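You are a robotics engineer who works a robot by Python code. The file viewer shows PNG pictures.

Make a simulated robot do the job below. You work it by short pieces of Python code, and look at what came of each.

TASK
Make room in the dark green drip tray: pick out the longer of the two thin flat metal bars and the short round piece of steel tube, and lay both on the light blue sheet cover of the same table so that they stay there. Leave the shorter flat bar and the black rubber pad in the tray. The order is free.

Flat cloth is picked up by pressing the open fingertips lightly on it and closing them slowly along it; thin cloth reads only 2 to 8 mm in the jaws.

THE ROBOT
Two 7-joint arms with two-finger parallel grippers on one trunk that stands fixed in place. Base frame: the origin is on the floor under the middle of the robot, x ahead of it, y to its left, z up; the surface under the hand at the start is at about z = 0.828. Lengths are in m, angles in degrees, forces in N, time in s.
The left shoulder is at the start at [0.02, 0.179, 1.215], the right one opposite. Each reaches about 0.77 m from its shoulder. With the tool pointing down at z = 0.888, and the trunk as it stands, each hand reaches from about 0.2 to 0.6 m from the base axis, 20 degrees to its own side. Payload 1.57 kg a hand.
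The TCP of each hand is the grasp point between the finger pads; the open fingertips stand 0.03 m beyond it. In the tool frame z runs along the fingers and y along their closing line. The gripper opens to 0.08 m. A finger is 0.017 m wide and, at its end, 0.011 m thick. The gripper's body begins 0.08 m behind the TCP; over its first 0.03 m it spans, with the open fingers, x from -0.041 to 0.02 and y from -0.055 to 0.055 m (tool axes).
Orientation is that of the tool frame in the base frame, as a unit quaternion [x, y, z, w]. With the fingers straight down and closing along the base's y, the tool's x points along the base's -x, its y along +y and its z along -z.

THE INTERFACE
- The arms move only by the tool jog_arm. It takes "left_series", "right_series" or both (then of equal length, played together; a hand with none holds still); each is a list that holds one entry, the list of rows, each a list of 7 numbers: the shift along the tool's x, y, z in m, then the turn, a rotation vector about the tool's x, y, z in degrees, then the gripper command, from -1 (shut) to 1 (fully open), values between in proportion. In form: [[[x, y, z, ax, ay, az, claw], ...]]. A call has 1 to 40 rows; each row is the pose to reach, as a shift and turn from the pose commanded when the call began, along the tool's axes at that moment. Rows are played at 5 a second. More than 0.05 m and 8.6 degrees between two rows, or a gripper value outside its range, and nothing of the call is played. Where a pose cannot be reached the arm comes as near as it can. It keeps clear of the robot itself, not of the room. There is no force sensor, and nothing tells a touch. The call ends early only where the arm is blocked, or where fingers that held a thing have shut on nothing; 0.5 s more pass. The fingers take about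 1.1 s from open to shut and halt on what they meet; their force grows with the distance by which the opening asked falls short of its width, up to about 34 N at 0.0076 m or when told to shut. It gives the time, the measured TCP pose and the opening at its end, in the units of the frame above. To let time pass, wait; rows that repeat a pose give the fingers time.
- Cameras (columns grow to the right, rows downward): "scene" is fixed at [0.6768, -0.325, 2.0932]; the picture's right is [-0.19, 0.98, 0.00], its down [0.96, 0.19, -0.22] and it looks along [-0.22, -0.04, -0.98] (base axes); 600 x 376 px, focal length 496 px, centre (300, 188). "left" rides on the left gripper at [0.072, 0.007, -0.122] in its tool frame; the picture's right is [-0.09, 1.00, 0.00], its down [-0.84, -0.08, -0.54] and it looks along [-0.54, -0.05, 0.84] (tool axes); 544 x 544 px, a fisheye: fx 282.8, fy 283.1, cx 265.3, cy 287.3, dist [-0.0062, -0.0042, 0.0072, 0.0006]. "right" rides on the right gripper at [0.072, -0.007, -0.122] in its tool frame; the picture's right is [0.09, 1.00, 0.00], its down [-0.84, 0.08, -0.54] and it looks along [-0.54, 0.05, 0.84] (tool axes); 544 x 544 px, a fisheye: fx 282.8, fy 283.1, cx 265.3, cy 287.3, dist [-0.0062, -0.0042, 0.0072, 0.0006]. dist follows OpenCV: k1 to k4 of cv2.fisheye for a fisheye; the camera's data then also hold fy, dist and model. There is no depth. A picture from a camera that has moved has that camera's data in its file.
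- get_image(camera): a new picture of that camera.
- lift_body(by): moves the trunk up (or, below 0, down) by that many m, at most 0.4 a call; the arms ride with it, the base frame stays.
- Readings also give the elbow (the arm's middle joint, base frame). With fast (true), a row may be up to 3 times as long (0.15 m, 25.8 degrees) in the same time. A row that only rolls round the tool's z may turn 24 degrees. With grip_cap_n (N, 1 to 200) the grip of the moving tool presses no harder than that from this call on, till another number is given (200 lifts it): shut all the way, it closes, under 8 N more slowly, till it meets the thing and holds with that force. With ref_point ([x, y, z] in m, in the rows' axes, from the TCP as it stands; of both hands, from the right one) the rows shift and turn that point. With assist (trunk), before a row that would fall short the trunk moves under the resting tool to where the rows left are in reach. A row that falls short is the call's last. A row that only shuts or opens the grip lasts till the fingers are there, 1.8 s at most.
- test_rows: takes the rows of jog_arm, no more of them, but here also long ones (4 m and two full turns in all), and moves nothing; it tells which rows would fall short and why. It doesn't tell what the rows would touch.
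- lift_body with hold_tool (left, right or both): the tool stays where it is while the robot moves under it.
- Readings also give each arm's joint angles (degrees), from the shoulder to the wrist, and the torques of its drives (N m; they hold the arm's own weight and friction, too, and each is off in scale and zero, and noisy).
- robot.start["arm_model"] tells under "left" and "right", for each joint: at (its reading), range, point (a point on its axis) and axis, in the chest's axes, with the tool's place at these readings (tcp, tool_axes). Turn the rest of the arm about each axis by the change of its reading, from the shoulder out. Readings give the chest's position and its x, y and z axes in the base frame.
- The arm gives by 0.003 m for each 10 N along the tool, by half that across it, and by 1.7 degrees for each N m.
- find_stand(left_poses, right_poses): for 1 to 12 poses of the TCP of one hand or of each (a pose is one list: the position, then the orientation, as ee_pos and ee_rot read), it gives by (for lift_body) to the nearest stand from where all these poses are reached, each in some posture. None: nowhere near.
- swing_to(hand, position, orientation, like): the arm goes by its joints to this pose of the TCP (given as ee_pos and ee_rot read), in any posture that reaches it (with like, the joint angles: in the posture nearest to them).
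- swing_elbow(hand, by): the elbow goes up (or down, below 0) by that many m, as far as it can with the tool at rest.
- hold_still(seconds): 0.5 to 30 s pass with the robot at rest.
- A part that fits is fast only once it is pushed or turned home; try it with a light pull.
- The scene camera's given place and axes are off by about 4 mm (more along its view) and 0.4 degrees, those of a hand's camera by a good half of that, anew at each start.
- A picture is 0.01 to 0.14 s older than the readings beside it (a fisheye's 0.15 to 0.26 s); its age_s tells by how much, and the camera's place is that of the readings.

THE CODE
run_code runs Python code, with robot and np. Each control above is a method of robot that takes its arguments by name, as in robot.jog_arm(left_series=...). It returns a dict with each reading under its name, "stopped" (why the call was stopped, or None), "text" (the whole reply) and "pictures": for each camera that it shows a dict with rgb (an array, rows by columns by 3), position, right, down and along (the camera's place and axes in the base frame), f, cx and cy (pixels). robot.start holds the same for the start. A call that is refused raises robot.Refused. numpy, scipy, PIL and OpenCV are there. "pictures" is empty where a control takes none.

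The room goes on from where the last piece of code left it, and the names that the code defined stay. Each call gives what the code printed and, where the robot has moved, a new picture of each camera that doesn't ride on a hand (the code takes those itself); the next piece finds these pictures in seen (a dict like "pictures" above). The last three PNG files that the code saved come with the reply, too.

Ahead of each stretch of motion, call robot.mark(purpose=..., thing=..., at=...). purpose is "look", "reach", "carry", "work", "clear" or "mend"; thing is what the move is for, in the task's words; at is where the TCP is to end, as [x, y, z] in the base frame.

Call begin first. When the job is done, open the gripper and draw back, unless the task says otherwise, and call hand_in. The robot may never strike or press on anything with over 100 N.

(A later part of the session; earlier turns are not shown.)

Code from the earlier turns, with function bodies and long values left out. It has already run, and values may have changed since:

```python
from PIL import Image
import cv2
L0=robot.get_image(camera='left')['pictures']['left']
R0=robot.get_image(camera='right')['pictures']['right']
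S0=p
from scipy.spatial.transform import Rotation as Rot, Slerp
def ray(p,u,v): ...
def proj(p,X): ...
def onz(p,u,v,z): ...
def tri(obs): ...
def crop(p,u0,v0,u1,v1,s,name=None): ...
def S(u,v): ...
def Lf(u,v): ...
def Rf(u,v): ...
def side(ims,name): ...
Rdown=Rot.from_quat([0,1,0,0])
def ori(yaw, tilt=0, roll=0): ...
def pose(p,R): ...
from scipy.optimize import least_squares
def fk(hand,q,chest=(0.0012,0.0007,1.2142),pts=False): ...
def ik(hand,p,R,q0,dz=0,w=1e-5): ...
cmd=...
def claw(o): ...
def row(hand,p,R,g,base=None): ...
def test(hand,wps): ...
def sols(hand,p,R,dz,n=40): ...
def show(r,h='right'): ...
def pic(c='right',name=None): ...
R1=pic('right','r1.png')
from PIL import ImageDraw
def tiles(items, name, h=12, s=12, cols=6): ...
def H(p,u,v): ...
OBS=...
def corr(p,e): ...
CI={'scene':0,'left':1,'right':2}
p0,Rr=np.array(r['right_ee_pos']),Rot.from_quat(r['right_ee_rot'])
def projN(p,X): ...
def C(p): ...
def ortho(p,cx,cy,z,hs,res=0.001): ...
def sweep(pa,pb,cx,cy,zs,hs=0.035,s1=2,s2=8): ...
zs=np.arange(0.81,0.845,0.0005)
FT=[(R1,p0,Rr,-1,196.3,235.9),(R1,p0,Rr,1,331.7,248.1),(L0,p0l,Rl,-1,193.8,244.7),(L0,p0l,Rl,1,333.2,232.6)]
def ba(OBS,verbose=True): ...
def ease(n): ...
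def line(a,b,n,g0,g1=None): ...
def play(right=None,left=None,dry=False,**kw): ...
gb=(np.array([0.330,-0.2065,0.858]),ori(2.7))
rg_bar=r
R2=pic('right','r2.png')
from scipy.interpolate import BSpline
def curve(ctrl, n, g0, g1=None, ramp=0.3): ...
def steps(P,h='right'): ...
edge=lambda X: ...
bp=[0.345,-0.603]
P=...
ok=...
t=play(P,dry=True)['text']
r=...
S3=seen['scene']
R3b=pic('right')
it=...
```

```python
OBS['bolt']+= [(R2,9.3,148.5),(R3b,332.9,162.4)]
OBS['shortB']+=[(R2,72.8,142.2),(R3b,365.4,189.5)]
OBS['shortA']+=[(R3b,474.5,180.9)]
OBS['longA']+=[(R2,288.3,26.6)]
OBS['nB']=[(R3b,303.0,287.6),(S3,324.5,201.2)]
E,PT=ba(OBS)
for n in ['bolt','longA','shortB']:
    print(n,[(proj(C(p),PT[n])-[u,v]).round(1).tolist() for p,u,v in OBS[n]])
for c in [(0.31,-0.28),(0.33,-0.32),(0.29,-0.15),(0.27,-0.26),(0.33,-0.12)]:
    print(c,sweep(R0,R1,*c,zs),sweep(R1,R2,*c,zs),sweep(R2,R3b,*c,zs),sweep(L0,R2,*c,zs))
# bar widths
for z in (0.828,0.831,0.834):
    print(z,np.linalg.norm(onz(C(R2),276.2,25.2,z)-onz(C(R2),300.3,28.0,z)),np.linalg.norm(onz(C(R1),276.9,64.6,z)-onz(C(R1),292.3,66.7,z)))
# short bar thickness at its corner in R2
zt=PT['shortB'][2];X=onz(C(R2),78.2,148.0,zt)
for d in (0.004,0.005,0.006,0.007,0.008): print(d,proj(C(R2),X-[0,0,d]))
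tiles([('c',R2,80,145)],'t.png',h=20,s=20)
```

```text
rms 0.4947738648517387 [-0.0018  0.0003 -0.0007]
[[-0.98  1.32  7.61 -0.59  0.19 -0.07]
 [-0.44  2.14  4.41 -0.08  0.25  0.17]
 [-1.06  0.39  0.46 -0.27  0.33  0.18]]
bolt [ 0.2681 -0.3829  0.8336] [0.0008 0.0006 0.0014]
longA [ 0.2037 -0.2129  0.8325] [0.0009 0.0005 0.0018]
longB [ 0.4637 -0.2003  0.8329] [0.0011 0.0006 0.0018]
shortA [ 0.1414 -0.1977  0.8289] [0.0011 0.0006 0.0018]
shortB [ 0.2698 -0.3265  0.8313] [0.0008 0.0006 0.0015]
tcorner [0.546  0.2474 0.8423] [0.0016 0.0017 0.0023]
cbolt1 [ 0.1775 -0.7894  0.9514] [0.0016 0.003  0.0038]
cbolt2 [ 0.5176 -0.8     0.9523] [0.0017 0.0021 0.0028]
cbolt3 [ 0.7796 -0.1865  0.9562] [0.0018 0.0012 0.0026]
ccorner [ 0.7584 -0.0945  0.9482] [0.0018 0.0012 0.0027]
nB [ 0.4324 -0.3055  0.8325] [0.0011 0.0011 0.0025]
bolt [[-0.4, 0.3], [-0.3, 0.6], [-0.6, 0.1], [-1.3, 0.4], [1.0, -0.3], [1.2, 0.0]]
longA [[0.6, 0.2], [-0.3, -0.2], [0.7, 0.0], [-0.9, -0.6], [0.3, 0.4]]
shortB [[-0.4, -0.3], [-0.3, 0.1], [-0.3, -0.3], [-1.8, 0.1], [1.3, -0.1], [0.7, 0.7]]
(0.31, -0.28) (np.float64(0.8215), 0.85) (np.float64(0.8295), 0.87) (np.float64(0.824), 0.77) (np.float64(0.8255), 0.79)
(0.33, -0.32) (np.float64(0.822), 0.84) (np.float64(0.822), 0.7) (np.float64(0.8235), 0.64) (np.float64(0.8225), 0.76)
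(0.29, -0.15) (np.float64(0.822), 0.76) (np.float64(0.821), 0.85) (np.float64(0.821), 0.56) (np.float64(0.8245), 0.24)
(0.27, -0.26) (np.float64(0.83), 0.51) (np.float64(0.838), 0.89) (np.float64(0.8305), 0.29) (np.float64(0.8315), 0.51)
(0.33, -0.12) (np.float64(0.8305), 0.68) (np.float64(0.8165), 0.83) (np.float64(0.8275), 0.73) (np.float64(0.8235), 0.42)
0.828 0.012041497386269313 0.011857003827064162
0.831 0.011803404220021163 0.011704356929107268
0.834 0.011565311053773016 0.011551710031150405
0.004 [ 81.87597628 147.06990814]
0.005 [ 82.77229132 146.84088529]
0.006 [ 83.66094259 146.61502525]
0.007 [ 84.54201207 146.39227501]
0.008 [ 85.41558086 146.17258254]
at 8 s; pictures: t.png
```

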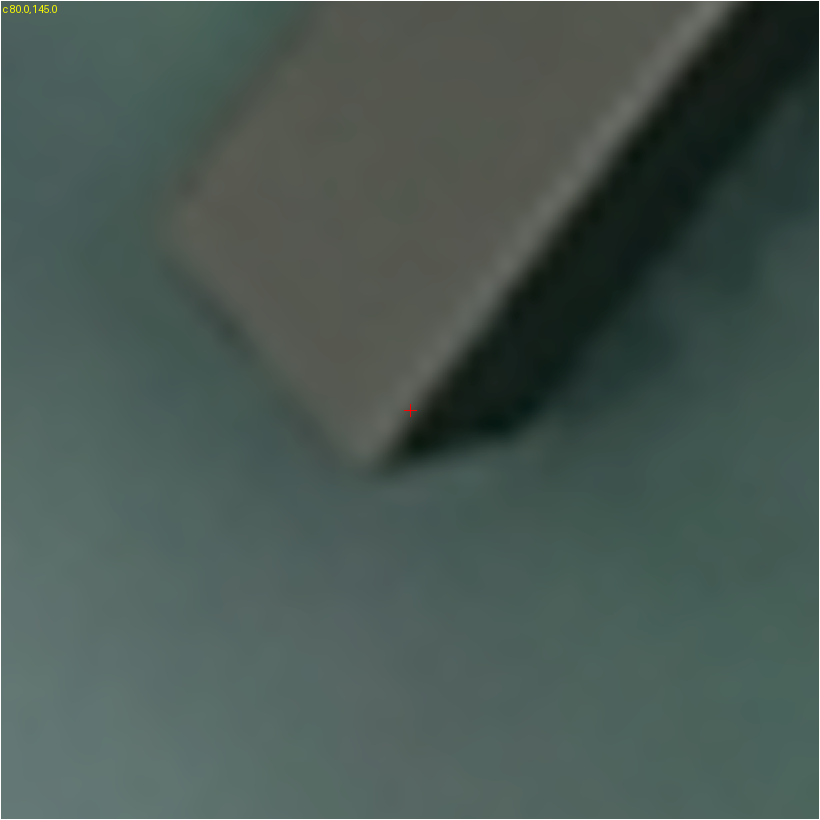

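```python
PICS=dict(S0=S0,L0=L0,R0=R0,R1=R1,R2=R2,R3=R3b,S3=S3)
for k,p in PICS.items(): p['id']=k
PE={}
def C(p): return corr(p,E[CI[p['cam']]]+PE.get(p.get('id'),0))
def feat(p,cx,cy,z,hs):
    a=ortho(p,cx,cy,z,hs); 
    return a
def match(pa,pb,cx,cy,z,hs=0.02,m=0.008):
    a=ortho(pa,cx,cy,z,hs).astype(np.float32); b=ortho(pb,cx,cy,z,hs+m).astype(np.float32)
    for x in (a,b):
        if x[...,1].min()<25 or x[...,0].max()>135 or (x[...,1]-x[...,0]).min()<6: return None
    f=lambda a:cv2.GaussianBlur(a[...,0],(0,0),1.8)-cv2.GaussianBlur(a[...,0],(0,0),7)
    M=cv2.matchTemplate(f(b),f(a),cv2.TM_CCOEFF_NORMED);i,j=np.unravel_index(M.argmax(),M.shape)
    if M[i,j]<0.85 or min(i,j)==0 or i==M.shape[0]-1 or j==M.shape[1]-1: return None
    di=.5*(M[i-1,j]-M[i+1,j])/(M[i-1,j]-2*M[i,j]+M[i+1,j]);dj=.5*(M[i,j-1]-M[i,j+1])/(M[i,j-1]-2*M[i,j]+M[i,j+1])
    return (pb,)+tuple(proj(C(pb),[cx+(i+di)*.001-m,cy+(j+dj)*.001-m,z]))
FL={}
for cx in np.arange(0.16,0.52,0.035):
    for cy in np.arange(-0.44,0.05,0.035):
        for ref in (R1,R3b,R0):
            o=[m for m in (match(ref,pb,cx,cy,0.823) for pb in (L0,R0,R1,R2,R3b) if pb is not ref) if m]
            if len(o)>=2:
                FL[f'f{cx:.2f},{cy:.2f}']=[(ref,)+tuple(proj(C(ref),[cx,cy,.823]))]+o;break
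print(len(FL))
def ba2(OBS,FL):
    A={**OBS,**FL};names=list(A); X0=np.concatenate([tri(A[n])[0] for n in names])
    pics={p['id']:p for n in names for p,_,_ in A[n]}; hp=[k for k in pics if pics[k]['cam']!='scene']
    sg=np.r_[np.array([[.004,.004,.007]+[np.radians(.4)]*3,[.0022]*3+[np.radians(.22)]*3,[.0022]*3+[np.radians(.22)]*3]).ravel(),[.001]*3,([.0004]*3+[np.radians(.15)]*3)*len(hp)]
    N=len(sg); by={k:[(i,u,v,0.7 if n in FL else .35) for i,n in enumerate(names) for p,u,v in A[n] if p['id']==k] for k in pics}
    by={k:np.array(v) for k,v in by.items()}
    def un(x):
        E=x[:18].reshape(3,6);PE={k:x[21+6*i:27+6*i] for i,k in enumerate(hp)};return E,PE,x[N:].reshape(-1,3)
    def f(x):
        E,PE,X=un(x);out=[x[:N]/sg]; T=np.array([.0085,.04,.03])+x[18:21]
        for k,p in pics.items():
            b=by[k];u,v=projN(corr(p,E[CI[p['cam']]]+PE.get(k,0)),X[b[:,0].astype(int)])
            out+=[(u-b[:,1])/b[:,3],(v-b[:,2])/b[:,3]]
        for p,pp,RR,sy,u,v in FT: out.append((proj(corr(p,E[CI[p['cam']]]),pp+RR.apply(T*[1,sy,1]))-[u,v])/0.7)
        return np.concatenate(out)
    s=least_squares(f,np.r_[np.zeros(N),X0],x_scale=.003,loss='soft_l1',f_scale=2)
    Cv=np.sqrt(np.diag(np.linalg.inv(s.jac.T@s.jac)))
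    E,PE,X=un(s.x)
    print('rms',np.sqrt(np.mean(s.fun[N:]**2)),s.x[18:21].round(4)); print((E*[1e3,1e3,1e3,57.3,57.3,57.3]).round(2))
    for k in PE: print(k,(PE[k]*[1e3,1e3,1e3,57.3,57.3,57.3]).round(2))
    for i,n in enumerate(names): print(n,X[i].round(4),Cv[N+3*i+2].round(4),[p['id'] for p,_,_ in A[n]])
    return E,PE,dict(zip(names,X))
E,PE,PT=ba2(OBS,FL)
```

```text
26
rms 0.4558530456157509 [-0.0008  0.0004 -0.0004]
[[-0.87  0.46  8.54 -0.55  0.2  -0.15]
 [-0.02  1.48  3.78  0.03  0.08  0.01]
 [-0.65 -0.32 -0.93 -0.19  0.3   0.09]]
L0 [ 0.16  0.07 -0.01  0.01  0.11 -0.01]
R0 [-0.03  0.12 -0.14 -0.07  0.07 -0.02]
R1 [-0.4   0.15 -0.2   0.06 -0.15 -0.15]
R2 [-0.17 -0.28  0.29 -0.02  0.08 -0.02]
R3 [ 0.46  0.07  0.14 -0.09  0.04  0.5 ]
bolt [ 0.2667 -0.3826  0.8354] 0.0017 ['S0', 'L0', 'R0', 'R1', 'R2', 'R3']
longA [ 0.2019 -0.2134  0.8327] 0.002 ['S0', 'L0', 'R0', 'R1', 'R2']
longB [ 0.4615 -0.2008  0.8342] 0.0019 ['S0', 'L0', 'R0', 'R1']
shortA [ 0.1412 -0.1991  0.8332] 0.0019 ['S0', 'L0', 'R0', 'R1', 'R3']
shortB [ 0.2683 -0.3264  0.833 ] 0.0017 ['S0', 'L0', 'R0', 'R1', 'R2', 'R3']
tcorner [0.5436 0.2479 0.8407] 0.0025 ['S0', 'L0', 'R0', 'R1']
cbolt1 [ 0.1769 -0.7891  0.9527] 0.0033 ['S0', 'R0']
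cbolt2 [ 0.5167 -0.799   0.9537] 0.0026 ['S0', 'R0']
cbolt3 [ 0.7777 -0.186   0.9562] 0.0024 ['S0', 'L0']
ccorner [ 0.7563 -0.0941  0.948 ] 0.0024 ['S0', 'L0']
nB [ 0.4309 -0.3056  0.8341] 0.0023 ['R3', 'S3']
f0.27,-0.13 [ 0.2628 -0.1272  0.8253] 0.0033 ['R1', 'R0', 'R2', 'R3']
f0.30,-0.34 [ 0.2982 -0.3341  0.825 ] 0.0026 ['R3', 'L0', 'R0']
f0.30,-0.30 [ 0.2981 -0.3008  0.826 ] 0.0027 ['R1', 'L0', 'R0']
f0.30,-0.27 [ 0.298  -0.2662  0.8261] 0.0025 ['R1', 'L0', 'R0', 'R2']
f0.30,-0.13 [ 0.298  -0.1272  0.8255] 0.0046 ['R1', 'R0', 'R2']
f0.30,-0.09 [ 0.2973 -0.0923  0.825 ] 0.0034 ['R1', 'R0', 'R2', 'R3']
f0.34,-0.30 [ 0.3332 -0.3007  0.8257] 0.0021 ['R1', 'L0', 'R3']
f0.34,-0.27 [ 0.3335 -0.2652  0.8258] 0.0024 ['R3', 'L0', 'R0']
f0.34,-0.13 [ 0.3352 -0.1239  0.8253] 0.0032 ['R3', 'R0', 'R2']
f0.34,-0.09 [ 0.3326 -0.0922  0.8247] 0.0031 ['R1', 'R0', 'R2', 'R3']
f0.34,-0.06 [ 0.3337 -0.0573  0.8234] 0.0034 ['R1', 'R0', 'R2', 'R3']
f0.37,-0.37 [ 0.3682 -0.3704  0.8253] 0.0028 ['R1', 'L0', 'R2']
f0.37,-0.34 [ 0.3675 -0.3357  0.8261] 0.0027 ['R1', 'L0', 'R2']
f0.37,-0.30 [ 0.3683 -0.2998  0.8252] 0.002 ['R3', 'L0', 'R2']
f0.37,-0.09 [ 0.3701 -0.0891  0.824 ] 0.003 ['R3', 'R0', 'R2']
f0.37,-0.06 [ 0.3665 -0.0575  0.8251] 0.003 ['R1', 'R0', 'R2', 'R3']
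f0.37,-0.02 [ 0.3666 -0.0232  0.8252] 0.0031 ['R1', 'R0', 'R2', 'R3']
f0.37,0.01 [0.3704 0.0149 0.8255] 0.0047 ['R3', 'R0', 'R1']
f0.41,-0.02 [ 0.4028 -0.0214  0.8232] 0.004 ['R1', 'R0', 'R3']
f0.41,0.01 [0.4014 0.0112 0.8252] 0.0031 ['R1', 'R0', 'R2', 'R3']
f0.44,-0.16 [ 0.4376 -0.1606  0.8261] 0.0025 ['R0', 'L0', 'R3']
f0.44,0.01 [0.4356 0.0111 0.8253] 0.004 ['R1', 'R0', 'R3']
f0.48,-0.16 [ 0.4708 -0.1612  0.8272] 0.0023 ['R0', 'L0', 'R1', 'R3']
f0.51,-0.20 [ 0.5086 -0.1958  0.8245] 0.0023 ['R3', 'L0', 'R1']
f0.51,-0.16 [ 0.5058 -0.162   0.8253] 0.0024 ['R1', 'L0', 'R3']
f0.51,-0.13 [ 0.5083 -0.1245  0.825 ] 0.0029 ['R0', 'R1', 'R3']
at 8 s; pictures: none, as the robot has not moved
```

```python
nA=onz(C(R3b),306.1,94.6,0.8335);nB=onz(C(R3b),303.0,287.6,0.8335)
c=(nA+nB)/2;yaw=np.degrees(np.arctan2(*(nB-nA)[[1,0]]));print(nA,nB,c,yaw,np.linalg.norm(nB-nA),edge(c),ori(yaw).inv().apply(PT['bolt']-c))
print(cmd['right'][0],(cmd['right'][1]*Rdown.inv()).as_euler('ZYX',degrees=True))
gb2=(np.array([c[0],c[1],0.854]),ori(yaw))
x0=list(cmd['right'][0])
P=curve([x0+[28.7,0],[c[0],c[1],1.02,yaw,0],[c[0],c[1],0.96,yaw,0],[c[0],c[1],0.854,yaw,0]],12,claw(0.036),ramp=0.45)
print(steps(P));
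for p,R,g in P: print(p.round(3),round(edge(p),3))
print(play(P,dry=True)['text'])
```

```text
[ 0.21907309 -0.45687747  0.8335    ] [ 0.43114174 -0.30522102  0.8335    ] [ 0.32510742 -0.38104924  0.8335    ] 35.56966007039011 0.2607159165811484 -0.09959128220624218 [ 0.04841665  0.03273615 -0.0018894 ]
[ 0.3386 -0.4381  1.0519] [28.71197182  0.16516313  0.27878625]
(np.float64(0.03301740168897593), np.float64(1.5852642492271933))
[ 0.338 -0.436  1.05 ] -0.052
[ 0.336 -0.428  1.046] -0.058
[ 0.334 -0.417  1.037] -0.068
[ 0.331 -0.404  1.021] -0.079
[ 0.328 -0.392  0.996] -0.09
[ 0.326 -0.385  0.964] -0.096
[ 0.325 -0.382  0.932] -0.099
[ 0.325 -0.381  0.904] -0.099
[ 0.325 -0.381  0.882] -0.1
[ 0.325 -0.381  0.866] -0.1
[ 0.325 -0.381  0.857] -0.1
[ 0.325 -0.381  0.854] -0.1
every row is in reach
at 8 s; pictures: scene
```

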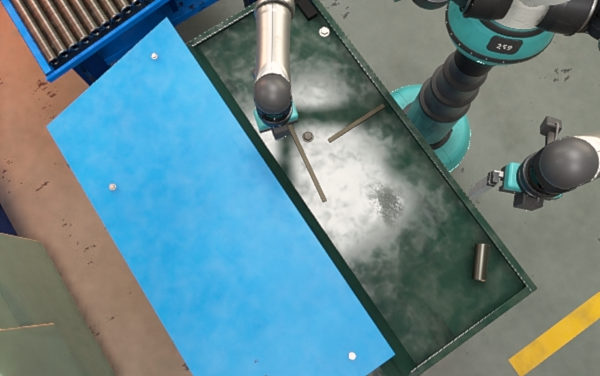

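```python
robot.mark(purpose='mend',thing='the longer thin flat metal bar',at=[float(x) for x in gb2[0]])
r=play(P);show(r)
R4=pic('right','r4.png');R4['cam']='right';R4['id']='R4'
print(cmd['right'][0])
crop(R4,190,170,340,320,7,'c.png')
```

```text
stopped None t 10.8
  right ee_pos [0.3257, -0.3824, 0.8578]
  right ee_rot [-0.303, 0.953, -0.001, 0.001]
  right opening 0.0359
  right joint angles [46.4, 79.0, -69.6, 102.4, 76.9, -69.7, -11.1]
  right joint torques [4.0, 4.72, 3.43, -0.46, -0.09, 0.25, -0.04]
  right elbow [0.0837, -0.4586, 1.1669]
  chest [0.0008, 0.0012, 1.2146]
[ 0.32510742 -0.38104924  0.854     ]
at 11 s; pictures: scene, r4.png, c.png
```

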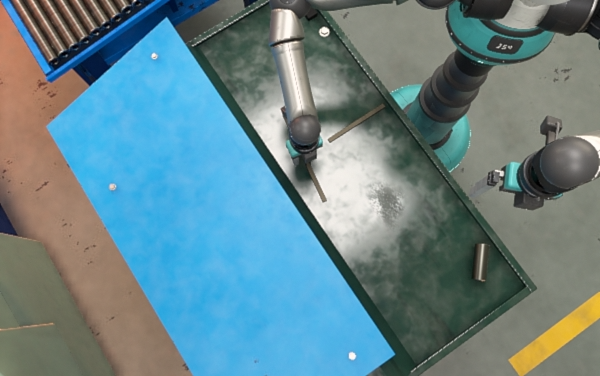

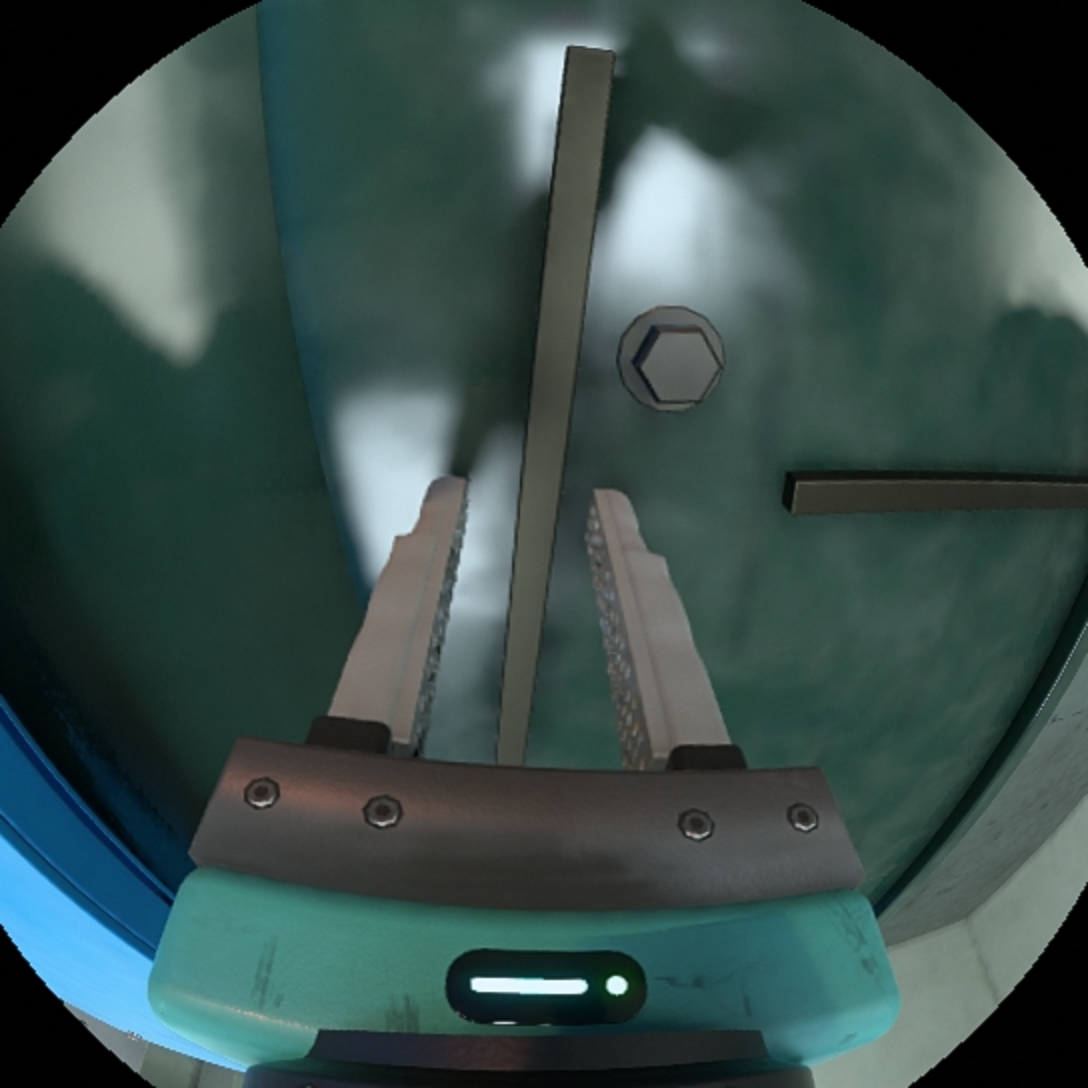

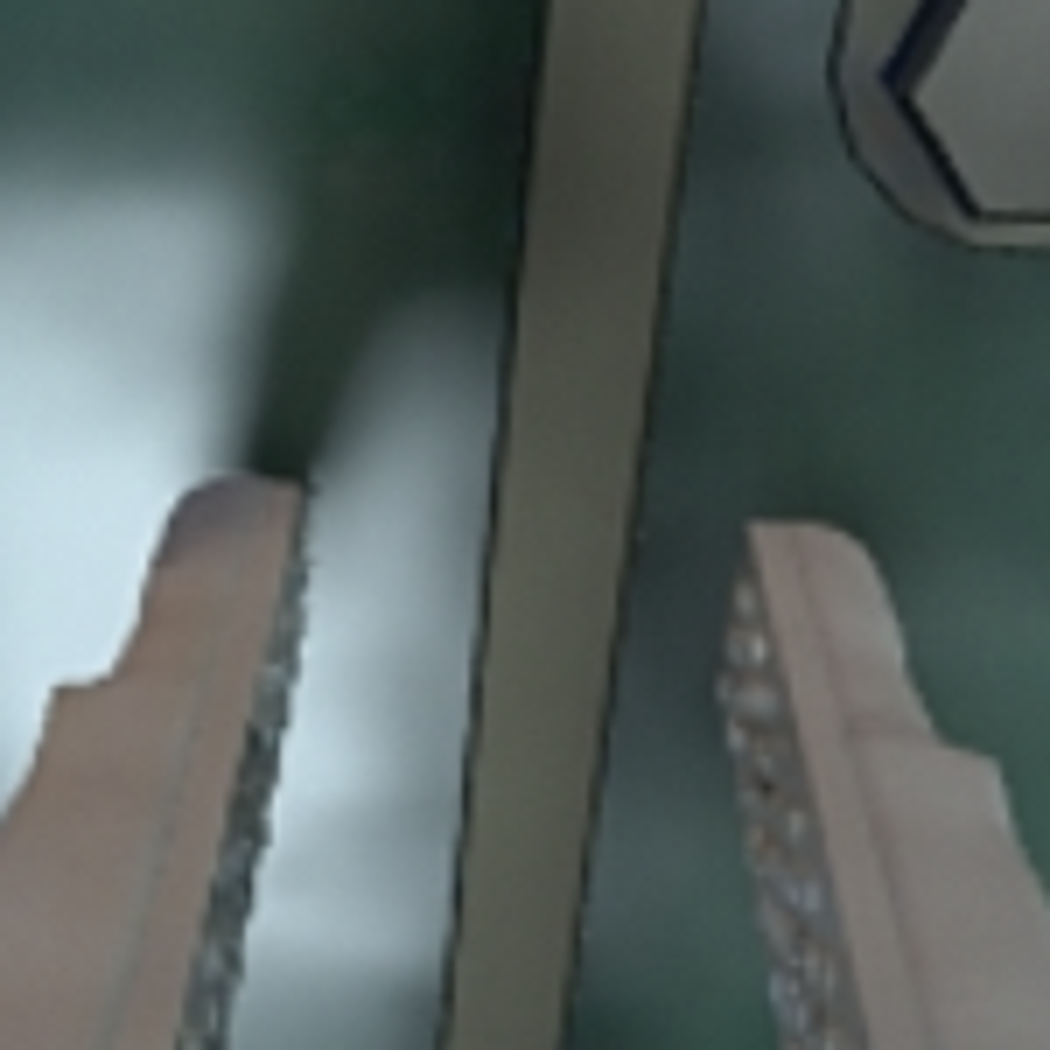

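```python
p4,Q4=np.array(r['right_ee_pos']),Rot.from_quat(r['right_ee_rot'])
R4=pic('right');R4['cam']='right';R4['id']='R4'
def intool(p,pp,Q,u,v,zt):
    o,d=ray(corr(p,E[2]),u,v);o=Q.inv().apply(o-pp);d=Q.inv().apply(d);return (o+d*(zt-o[2])/d[2]).round(4)
print('endA',intool(R4,p4,Q4,295.3,24.0,0.022),'mid',intool(R4,p4,Q4,190+566/7-.5,170+500/7-.5,.022),'far',intool(R4,p4,Q4,255.3,380,.022))
print('tips',intool(R4,p4,Q4,190+303/7-.5,170+484/7-.5,.03),intool(R4,p4,Q4,190+749/7-.5,170+521/7-.5,.03))
print('first grip endA',intool(R2,np.array(rg_bar['right_ee_pos']),Rot.from_quat(rg_bar['right_ee_rot']),288.3,26.6,.022))
for p,a,b in [(R3b,(306.1,94.6),(303,287.6)),(R1,(284.8,65.5),(256.1,334.3)),(R0,(382.6,127.5),(361.4,254.6)),(S0,(374,124.7),(362.9,221.2))]:
    A,B=onz(C(p),*a,.836),onz(C(p),*b,.836);print(p['id'],np.linalg.norm(A-B).round(4),((A+B)/2).round(4))
tiles([('A',R4,295.3,24.0),('far',R4,255.3,380)],'t.png',h=20,s=10)
```

```text
endA [0.1269 0.0023 0.022 ] mid [0.0089 0.0024 0.022 ] far [-0.1119  0.0031  0.022 ]
tips [ 0.005  -0.0191  0.03  ] [0.0051 0.0185 0.03  ]
first grip endA [ 0.1279 -0.0004  0.022 ]
R3 0.2588 [ 0.3248 -0.3818  0.836 ]
R1 0.2573 [ 0.3313 -0.2072  0.836 ]
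R0 0.2586 [ 0.3314 -0.2086  0.836 ]
S0 0.2604 [ 0.3329 -0.2079  0.836 ]
at 11 s; pictures: t.png
```

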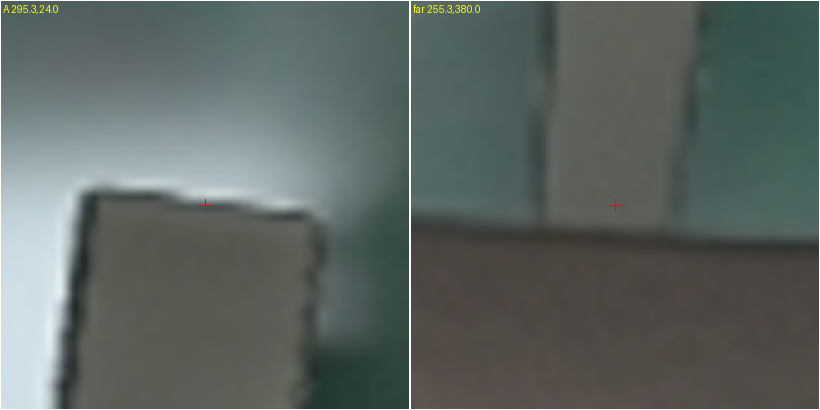

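```python
g=robot.get_image(camera='right');print(g['text'])
for p,pp,Q in [(R0,np.array(robot.start['right_ee_pos']),Rot.from_quat(robot.start['right_ee_rot'])),(R1,p0,Rr),(R2,np.array(rg_bar['right_ee_pos']),Rot.from_quat(rg_bar['right_ee_rot'])),(R4,p4,Q4)]:
    print(p['id'],Q.inv().apply(p['position']-pp).round(4),Q.inv().apply(p['along']).round(4),Q.inv().apply(p['right']).round(4))
print(intool(R1,p0,Rr,196.3,235.9,.03),intool(R1,p0,Rr,331.7,248.1,.03))
```

```text
taken
R0 [ 0.0717 -0.0063 -0.1209] [-0.5372  0.0504  0.8419] [ 9.320e-02  9.957e-01 -2.000e-04]
R1 [ 0.0725 -0.006  -0.1206] [-0.539   0.0495  0.8408] [ 9.07e-02  9.96e-01 -5.00e-04]
R2 [ 0.0737 -0.0064 -0.122 ] [-0.5403  0.0515  0.8399] [ 9.390e-02  9.956e-01 -6.000e-04]
R4 [ 0.0709 -0.0062 -0.1216] [-0.5409  0.0499  0.8397] [0.0951 0.9955 0.0021]
[ 0.0078 -0.0403  0.03  ] [0.0071 0.0403 0.03  ]
at 11 s; pictures: none, as the robot has not moved
```

```python
import time
g2=(gb2[0]+gb2[1].apply([0,0.002,0])+[0,0,0.0023],gb2[1])
r=play([g2+(claw(0.03),),g2+(-1,),g2+(-1,)]);show(r)
A0=pic('right')
robot.mark(purpose='carry',thing='the longer thin flat metal bar',at=bp+[0.983])
up=(g2[0]+[0,0,0.02],g2[1])
r=play(line(g2,up,3,-1));show(r)
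A1=pic('right')
r=robot.hold_still(seconds=1.0);show(r)
A2=pic('right')
side([crop(a,220,0,330,400,3) for a in (R4,A0,A1,A2)],'c.png')
tiles([('A',a,290,26) for a in (R4,A0,A1,A2)]+[('m',a,266,243) for a in (R4,A0,A1,A2)],'t.png',h=20,s=8,cols=4)
```

```text
stopped None t 12.1
  right ee_pos [0.3251, -0.3793, 0.857]
  right ee_rot [-0.303, 0.953, 0.0, 0.001]
  right opening 0.0117
  right joint angles [46.4, 79.0, -69.6, 103.0, 76.8, -69.9, -10.5]
  right joint torques [5.32, 6.27, 4.25, -0.14, -0.12, 0.09, -0.07]
  right elbow [0.0837, -0.4586, 1.1669]
  chest [0.001, 0.0009, 1.2145]
stopped None t 13.1
  right ee_pos [0.3232, -0.3805, 0.8758]
  right ee_rot [-0.303, 0.953, 0.0, 0.0]
  right opening 0.0117
  right joint angles [47.5, 80.7, -68.3, 105.2, 78.1, -72.2, -10.3]
  right joint torques [7.12, 6.2, 6.15, 0.03, 0.15, -0.09, -0.09]
  right elbow [0.0834, -0.461, 1.1758]
  chest [0.0012, 0.0006, 1.2145]
stopped None t 14.1
  right ee_pos [0.3248, -0.3785, 0.8771]
  right ee_rot [-0.303, 0.953, 0.0, 0.001]
  right opening 0.0117
  right joint angles [47.6, 80.6, -68.3, 105.1, 78.1, -72.2, -10.3]
  right joint torques [6.58, 6.5, 5.75, 0.28, 0.04, -0.02, -0.01]
  right elbow [0.0834, -0.461, 1.1758]
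  chest [0.0013, 0.0006, 1.2145]
at 14 s; pictures: scene, c.png, t.png
```

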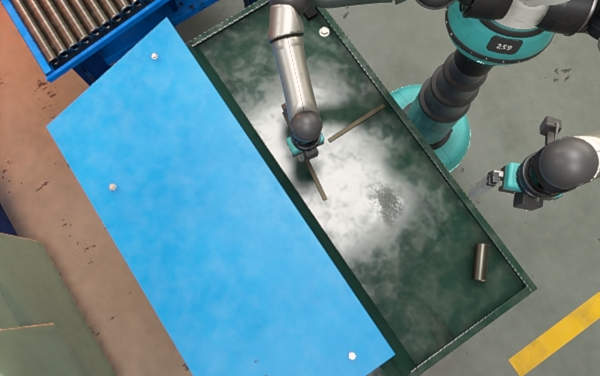

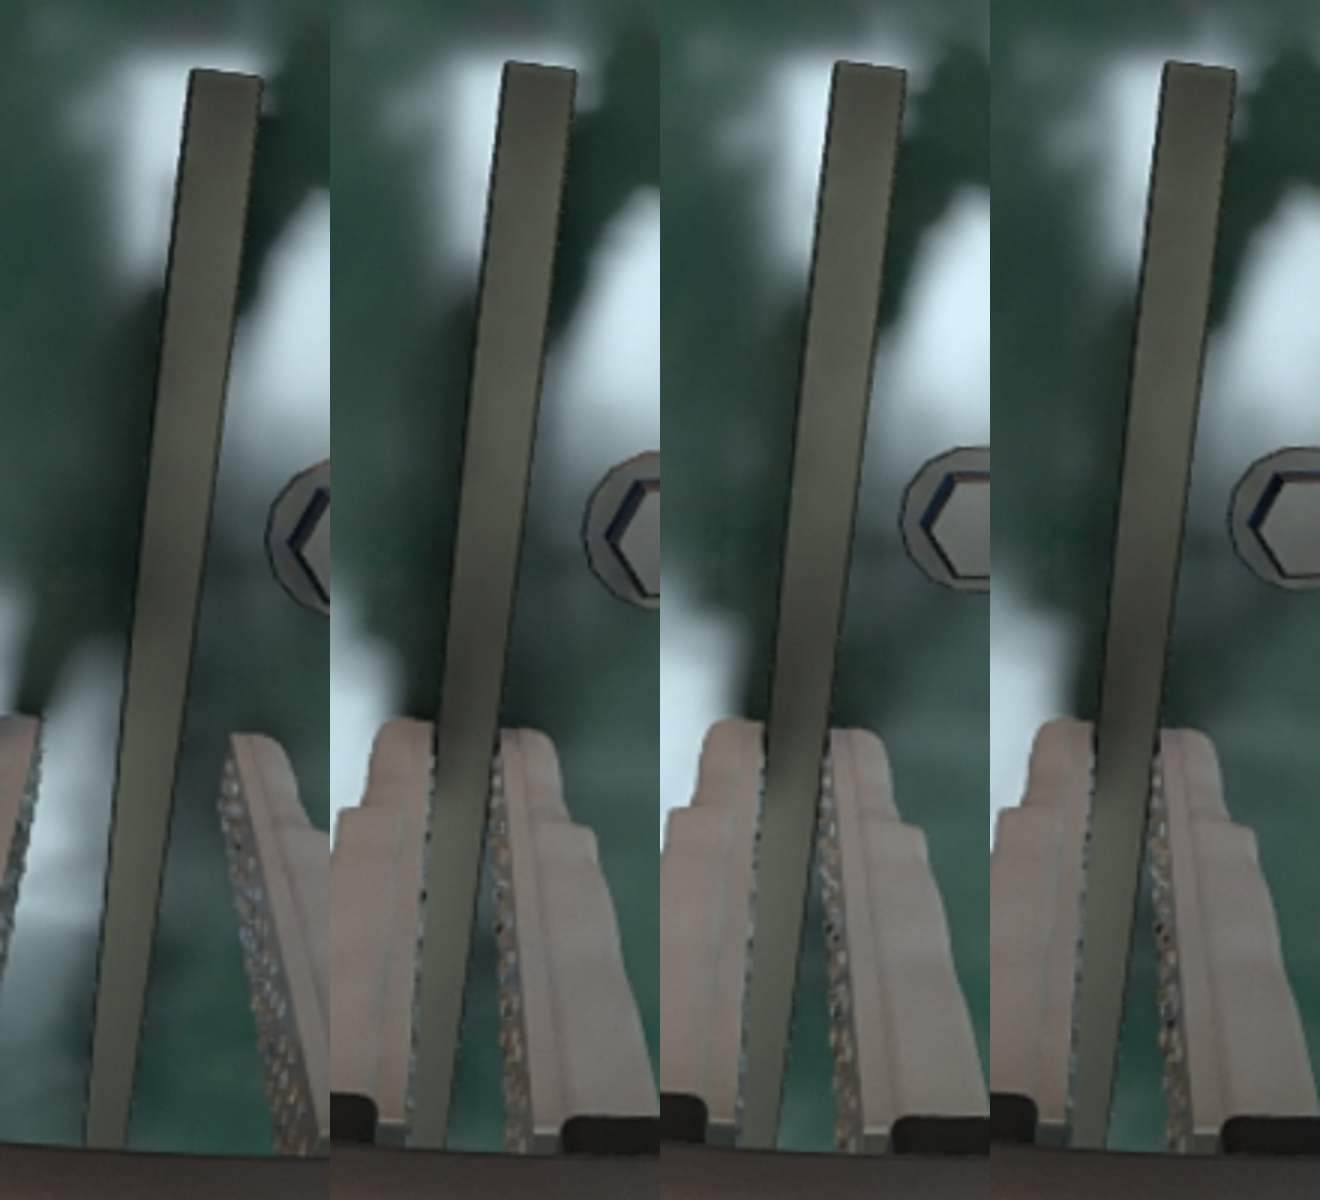

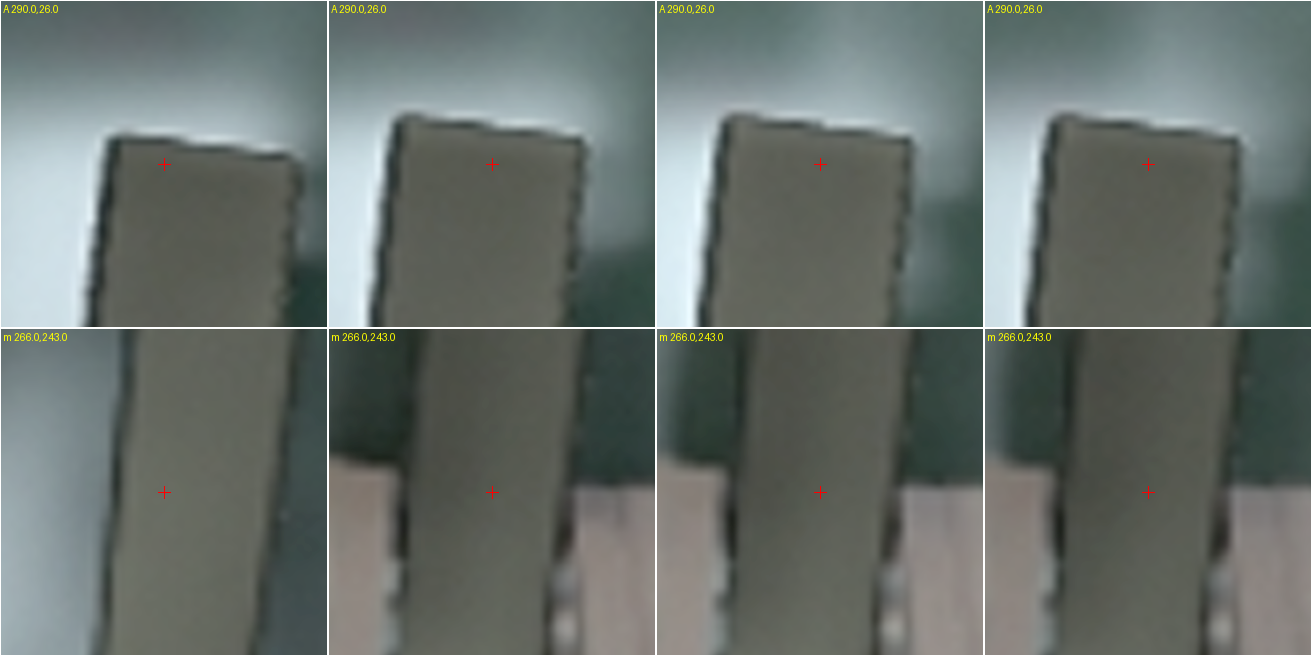

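```python
x0=list(cmd['right'][0])
P=curve([x0+[yaw,0],x0[:2]+[0.95,yaw,0],[0.327,-0.395,1.03,38,0],[.34,-.53,1.03,44,0],bp+[1.025,45,0],bp+[1.0,45,0]],17,-1)
print(steps(P))
ok=True
for p,R,g in P:
    e=max(edge(p+R.apply([s*.13,0,.03])) for s in(-1,1))
    if e>-0.045 and p[2]<0.998: ok=False
    print(p.round(3),round(e,3))
t=play(P,dry=True)['text'];print(t,ok)
if ok and 'every row' in t:
    r=play(P);show(r)
    R5=pic('right','r5.png');R5['cam']='right';R5['id']='R5'
```

```text
(np.float64(0.02937353447846992), np.float64(1.3977015793589624))
[ 0.324 -0.379  0.879] -0.08
[ 0.324 -0.379  0.888] -0.08
[ 0.324 -0.38   0.903] -0.08
[ 0.324 -0.381  0.923] -0.08
[ 0.325 -0.384  0.949] -0.078
[ 0.326 -0.391  0.977] -0.074
[ 0.327 -0.405  1.002] -0.065
[ 0.33  -0.429  1.019] -0.049
[ 0.333 -0.457  1.026] -0.031
[ 0.336 -0.486  1.029] -0.011
[ 0.338 -0.515  1.029] 0.009
[ 0.341 -0.544  1.028] 0.029
[ 0.343 -0.57   1.025] 0.048
[ 0.344 -0.589  1.02 ] 0.061
[ 0.345 -0.6    1.011] 0.069
[ 0.345 -0.603  1.003] 0.071
[ 0.345 -0.603  1.   ] 0.071
every row is in reach True
stopped None t 18.0
  right ee_pos [0.3459, -0.6035, 1.0009]
  right ee_rot [-0.38, 0.925, 0.0, 0.001]
  right opening 0.0117
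  right joint angles [68.6, 73.9, -57.1, 47.8, 77.6, -94.9, -73.1]
  right joint torques [7.57, 4.51, 4.37, 0.55, 0.01, 0.08, -0.07]
  right elbow [0.1205, -0.4527, 1.1901]
  chest [0.0003, -0.0001, 1.215]
at 18 s; pictures: scene, r5.png
```

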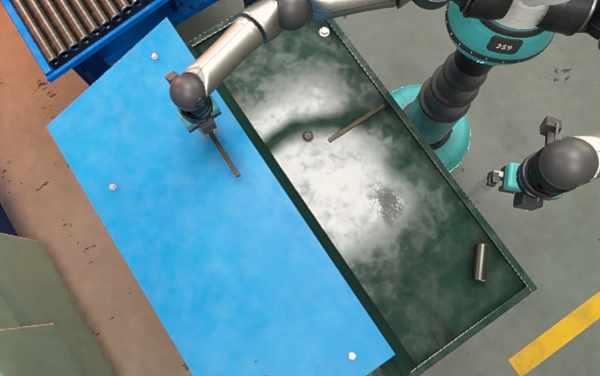

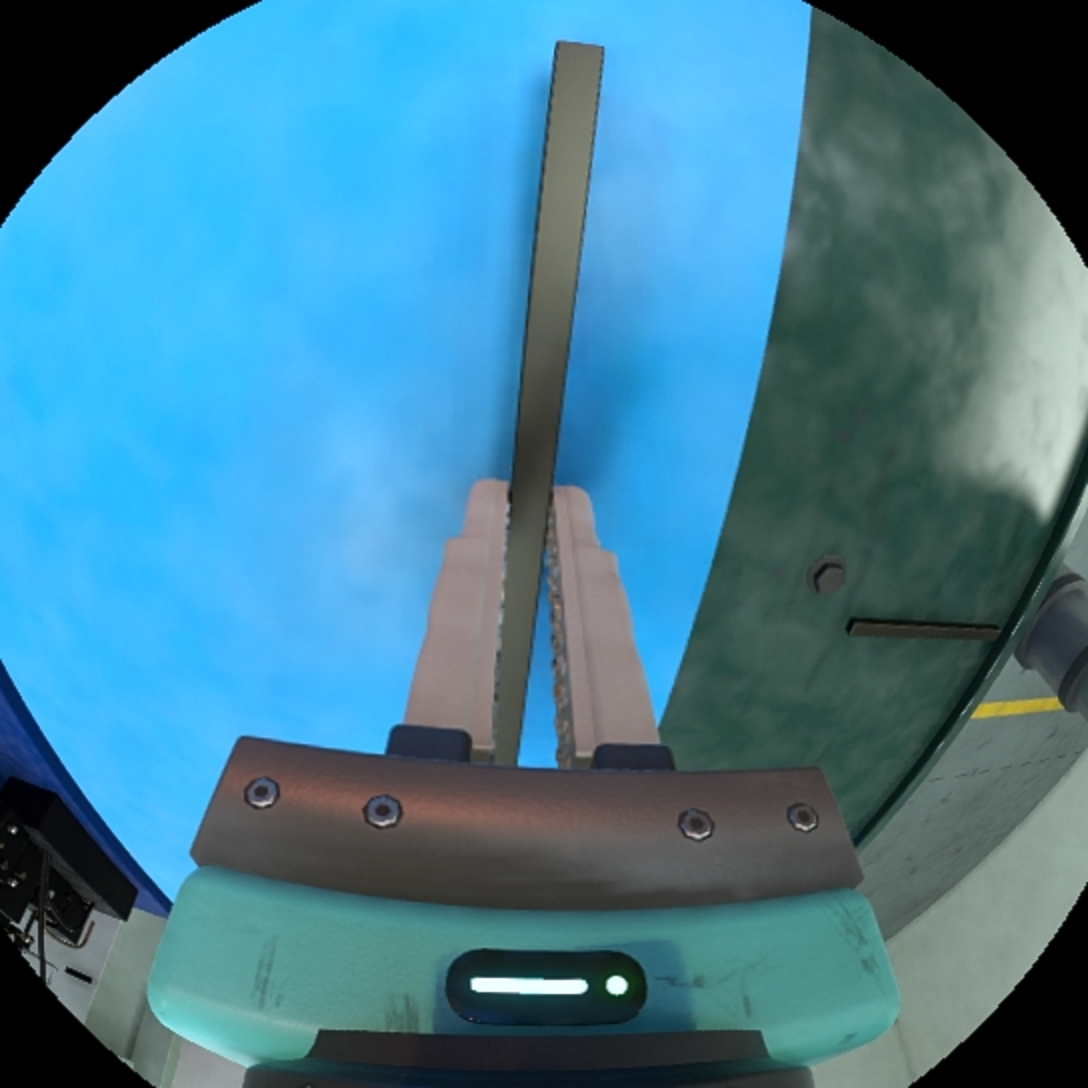

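```python
zc=np.arange(0.935,0.97,0.0005)
for c in [(0.34,-0.70),(0.30,-0.74),(0.38,-0.68),(0.42,-0.66),(0.40,-0.72)]:
    print(c,sweep(R0,R5,*c,zc,0.035,2,10),sweep(R3b,R5,*c,zc,0.035,2,10),sweep(S0,R5,*c,zc,0.035,3,10))
pl=(np.array(bp+[0.9825]),ori(45))
r=play(line(cmd['right'],pl,4,-1));show(r)
R6=pic('right','r6.png');print(R6['position'],R5['position'])
```

```text
(0.34, -0.7) (np.float64(0.952), 0.7) (np.float64(0.9495), 0.29) (np.float64(0.9505), 0.89)
(0.3, -0.74) (np.float64(0.9445), 0.02) (np.float64(0.956), 0.1) (np.float64(0.9355), 0.17)
(0.38, -0.68) (np.float64(0.9505), 0.51) (np.float64(0.944), 0.26) (np.float64(0.952), 0.59)
(0.42, -0.66) (np.float64(0.9535), 0.43) (np.float64(0.9525), 0.44) (np.float64(0.954), 0.52)
(0.4, -0.72) (np.float64(0.951), 0.77) (np.float64(0.9425), 0.01) (np.float64(0.951), 0.91)
stopped None t 18.9
  right ee_pos [0.3465, -0.6042, 0.9847]
  right ee_rot [-0.38, 0.925, 0.0, 0.001]
  right opening 0.0117
  right joint angles [66.1, 73.6, -57.2, 47.4, 78.7, -92.6, -73.0]
  right joint torques [5.23, 4.14, 2.95, 0.13, 0.2, 0.13, -0.02]
  right elbow [0.1223, -0.4524, 1.1862]
  chest [-0.0001, 0.0004, 1.2151]
[ 0.2994 -0.6579  1.1053] [ 0.2991 -0.6584  1.1212]
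at 19 s; pictures: scene, r6.png
```

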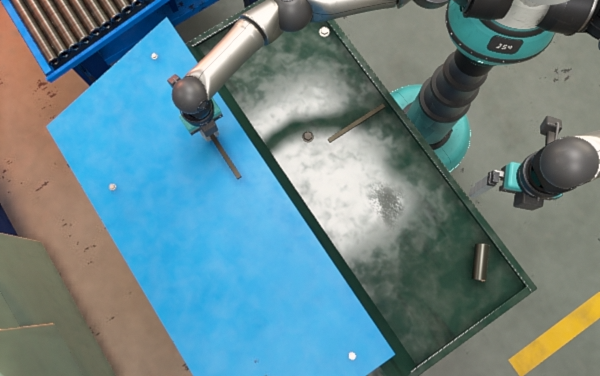

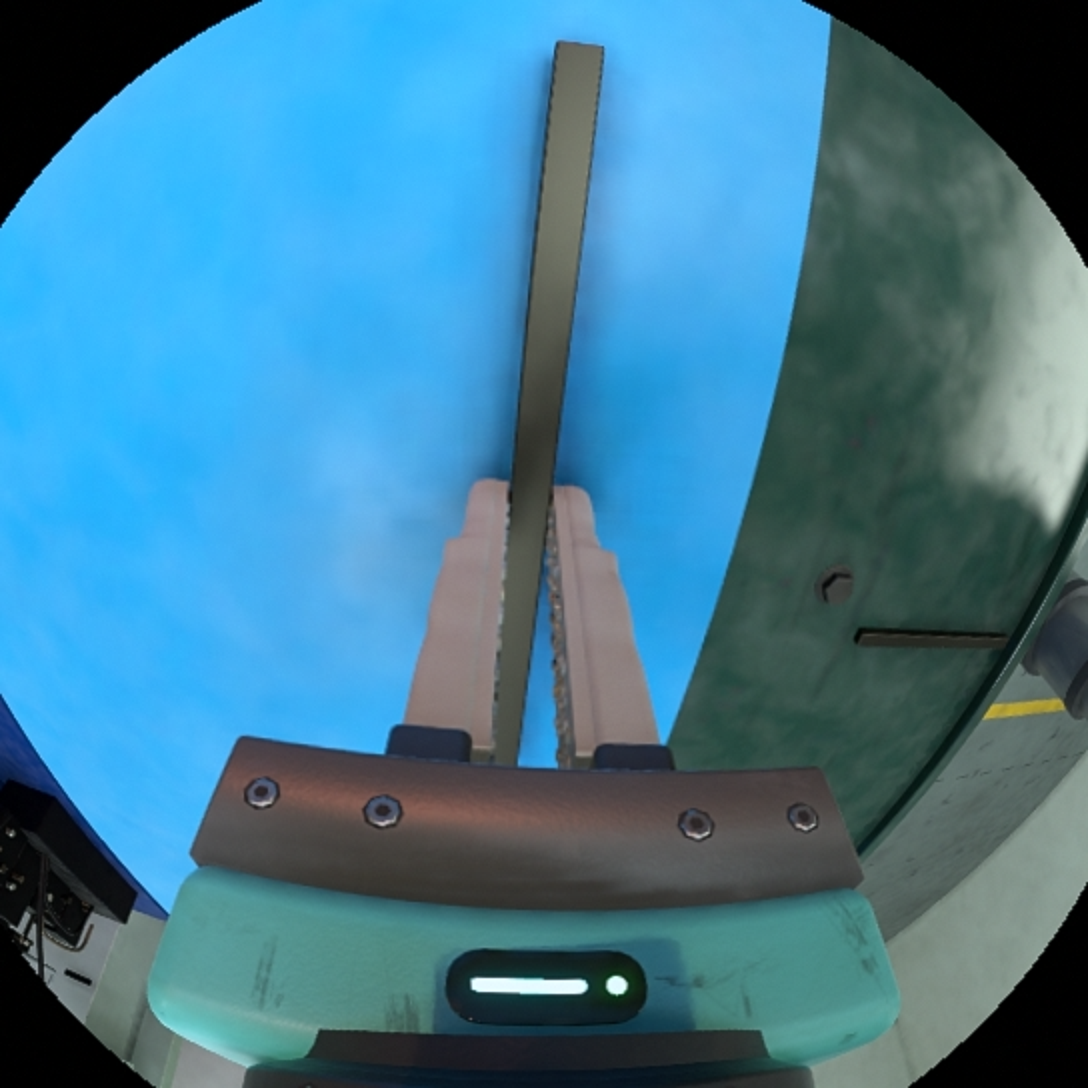

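```python
def overlay(p,c,yw,D,L,u0,v0,u1,v1,s):
    im=crop(p,u0,v0,u1,v1,s);im=Image.fromarray((255*(np.array(im)/255.)**.7).astype(np.uint8));d=ImageDraw.Draw(im)
    a=np.array([np.cos(np.radians(yw)),np.sin(np.radians(yw)),0]);b=np.cross([0,0,1],a)
    for e in(-1,1):
        pts=[tuple((proj(C(p),np.array(c)+e*a*L/2+D/2*(np.cos(t)*b+np.sin(t)*np.array([0,0,1])))-[u0,v0]+.5)*s) for t in np.linspace(0,2*np.pi,40)]
        d.line(pts,fill='red')
    return im
def ov(c,yw,D,L):
    side([overlay(S0,c,yw,D,L,460,235,505,295,8),overlay(L0,c,yw,D,L,305,165,350,230,8),overlay(R0,c,yw,D,L,440,255,485,320,8),overlay(R1,c,yw,D,L,425,340,485,410,7),overlay(R2,c,yw,D,L,442,380,508,450,7)],'a.png')
ov([0.5075,0.1005,0.843],0,0.035,0.098)
TILT=25
tp=np.array([0.50,0.1005,0.8615]); tpre=tp-ori(0,TILT).apply([0,0,0.085])
print(tpre)
w=[(bp+[1.04],ori(45)),([0.42,-0.25,1.04],ori(20,12)),(tpre,ori(0,TILT)),(tp,ori(0,TILT)),([0.47,0.05,0.96],ori(0,TILT)),([0.47,-0.25,1.04],ori(-25,TILT)),([0.55,-0.47,1.03],ori(-45,TILT)),([0.55,-0.47,0.988],ori(-45,TILT))]
lw=[([0.38,0.30,1.25],ori(0))]*len(w)
print(robot.test_rows(right_series=[[row('right',p,R,0) for p,R in w]],left_series=[[row('left',p,R,1) for p,R in lw]])['text'])
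```

```text
[0.46407745 0.1005     0.93853616]
every row is in reach
at 19 s; pictures: scene, a.png
```

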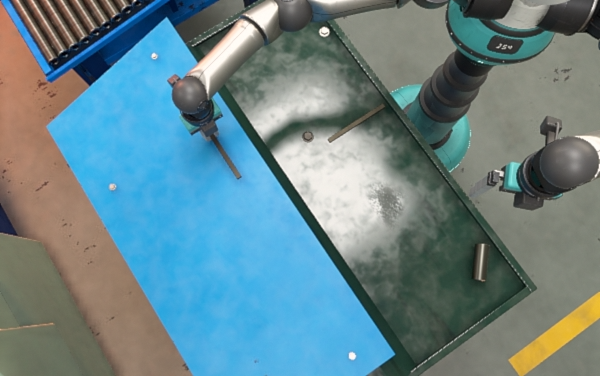

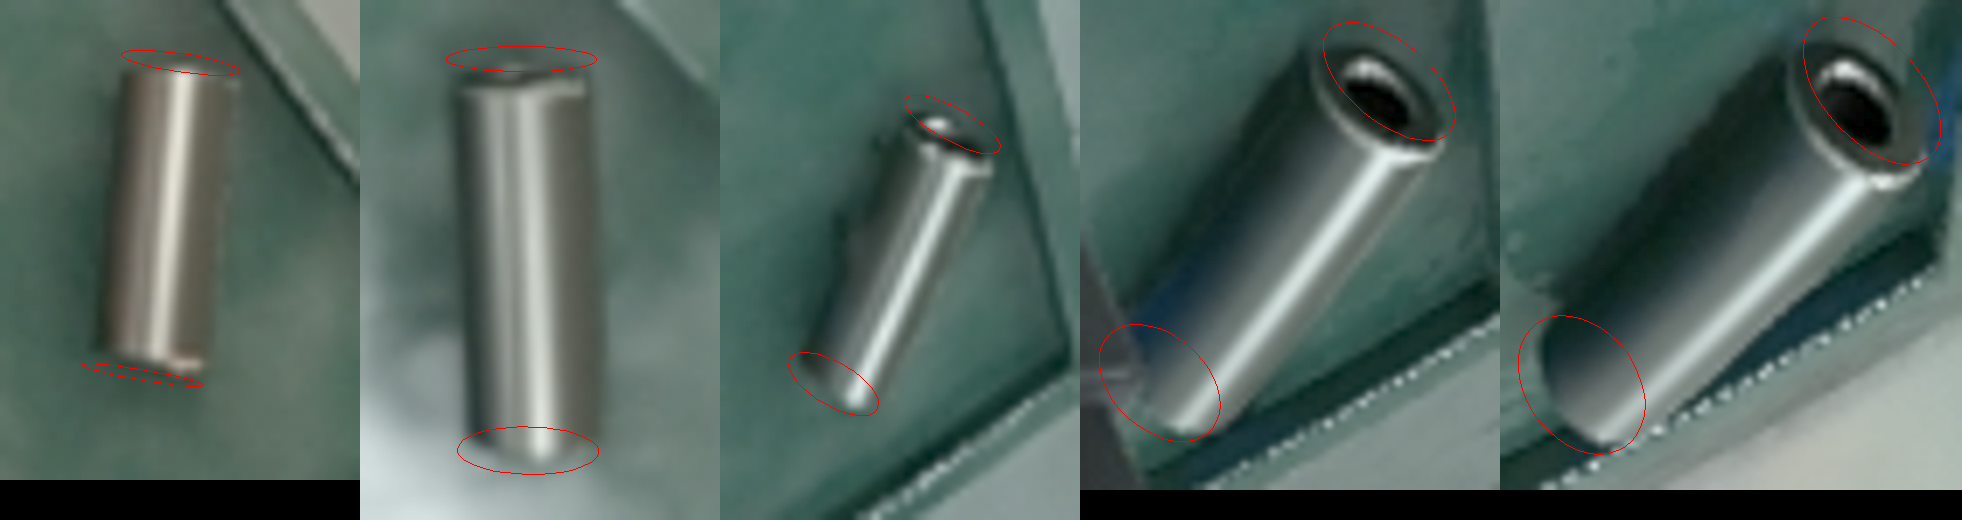

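```python
tp=np.array([0.501,0.102,0.8615]); tpre=tp-ori(1.5,TILT).apply([0,0,0.08])
P1=[(pl[0]+[0,0,.0008],pl[1],claw(.034))]*2+line((pl[0]+[0,0,.0008],pl[1]),(np.array(bp+[1.02]),pl[1]),3,claw(.034))
P1[0]=pl+(claw(.034),)
robot.mark(purpose='clear',thing='the longer thin flat metal bar',at=bp+[1.02])
r=play(P1);show(r)
R7=pic('right','r7.png')
n=24
P=curve([bp+[1.02,45,0],[0.35,-0.55,1.05,42,2],[0.40,-0.27,1.05,22,16],[0.44,0.03,1.0,4,TILT],list(tpre)+[1.5,TILT]],n,claw(.034),claw(.062),ramp=0.25)
PL=line(cmd['left'],(np.array([0.38,0.31,1.25]),ori(0)),13,1);PL+=[PL[-1]]*(n-len(PL))
print(steps(P),steps(PL,'left'))
t=play(P,PL,dry=True)['text'];print(t)
if 'every row' in t and not r['stopped']:
    robot.mark(purpose='reach',thing='the short round piece of steel tube',at=tp.tolist())
    r=play(P,PL);show(r);show(r,'left')
    R8=pic('right','r8.png');R8['cam']='right';R8['id']='R8'
```

```text
stopped None t 20.7
  right ee_pos [0.3448, -0.6032, 1.0208]
  right ee_rot [-0.383, 0.924, 0.0, 0.002]
  right opening 0.0344
  right joint angles [71.1, 74.2, -55.7, 48.8, 75.6, -98.4, -73.2]
  right joint torques [7.22, 3.96, 3.8, 0.51, 0.0, -0.07, -0.07]
  right elbow [0.1208, -0.4524, 1.1986]
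  chest [0.0002, 0.0001, 1.215]
(np.float64(0.04143729275462793), np.float64(3.2683410386842793)) (np.float64(0.03739417836761624), np.float64(0.013196019467336036))
every row is in reach
stopped None t 26.0
  right ee_pos [0.4656, 0.1022, 0.9348]
  right ee_rot [-0.014, 0.977, 0.003, 0.215]
  right opening 0.0615
  right joint angles [66.6, 0.7, -78.1, 81.0, 40.9, -89.8, 73.2]
  right joint torques [11.6, -1.51, 4.91, 1.82, -0.27, 0.13, -0.01]
  right elbow [0.2888, -0.1545, 1.1058]
  chest [0.0002, -0.0, 1.2152]
stopped None t 26.0
  left ee_pos [0.3792, 0.3121, 1.2477]
  left ee_rot [0.0, 1.0, 0.001, 0.0]
  left opening 0.0799
  left joint angles [139.6, 55.5, -113.4, 84.4, 115.3, -111.1, 27.9]
  left joint torques [12.12, -3.79, 4.72, -2.38, -0.11, -0.05, -0.11]
  left elbow [0.1501, 0.4035, 1.3509]
  chest [0.0002, -0.0, 1.2152]
at 26 s; pictures: scene, r7.png, r8.png
```

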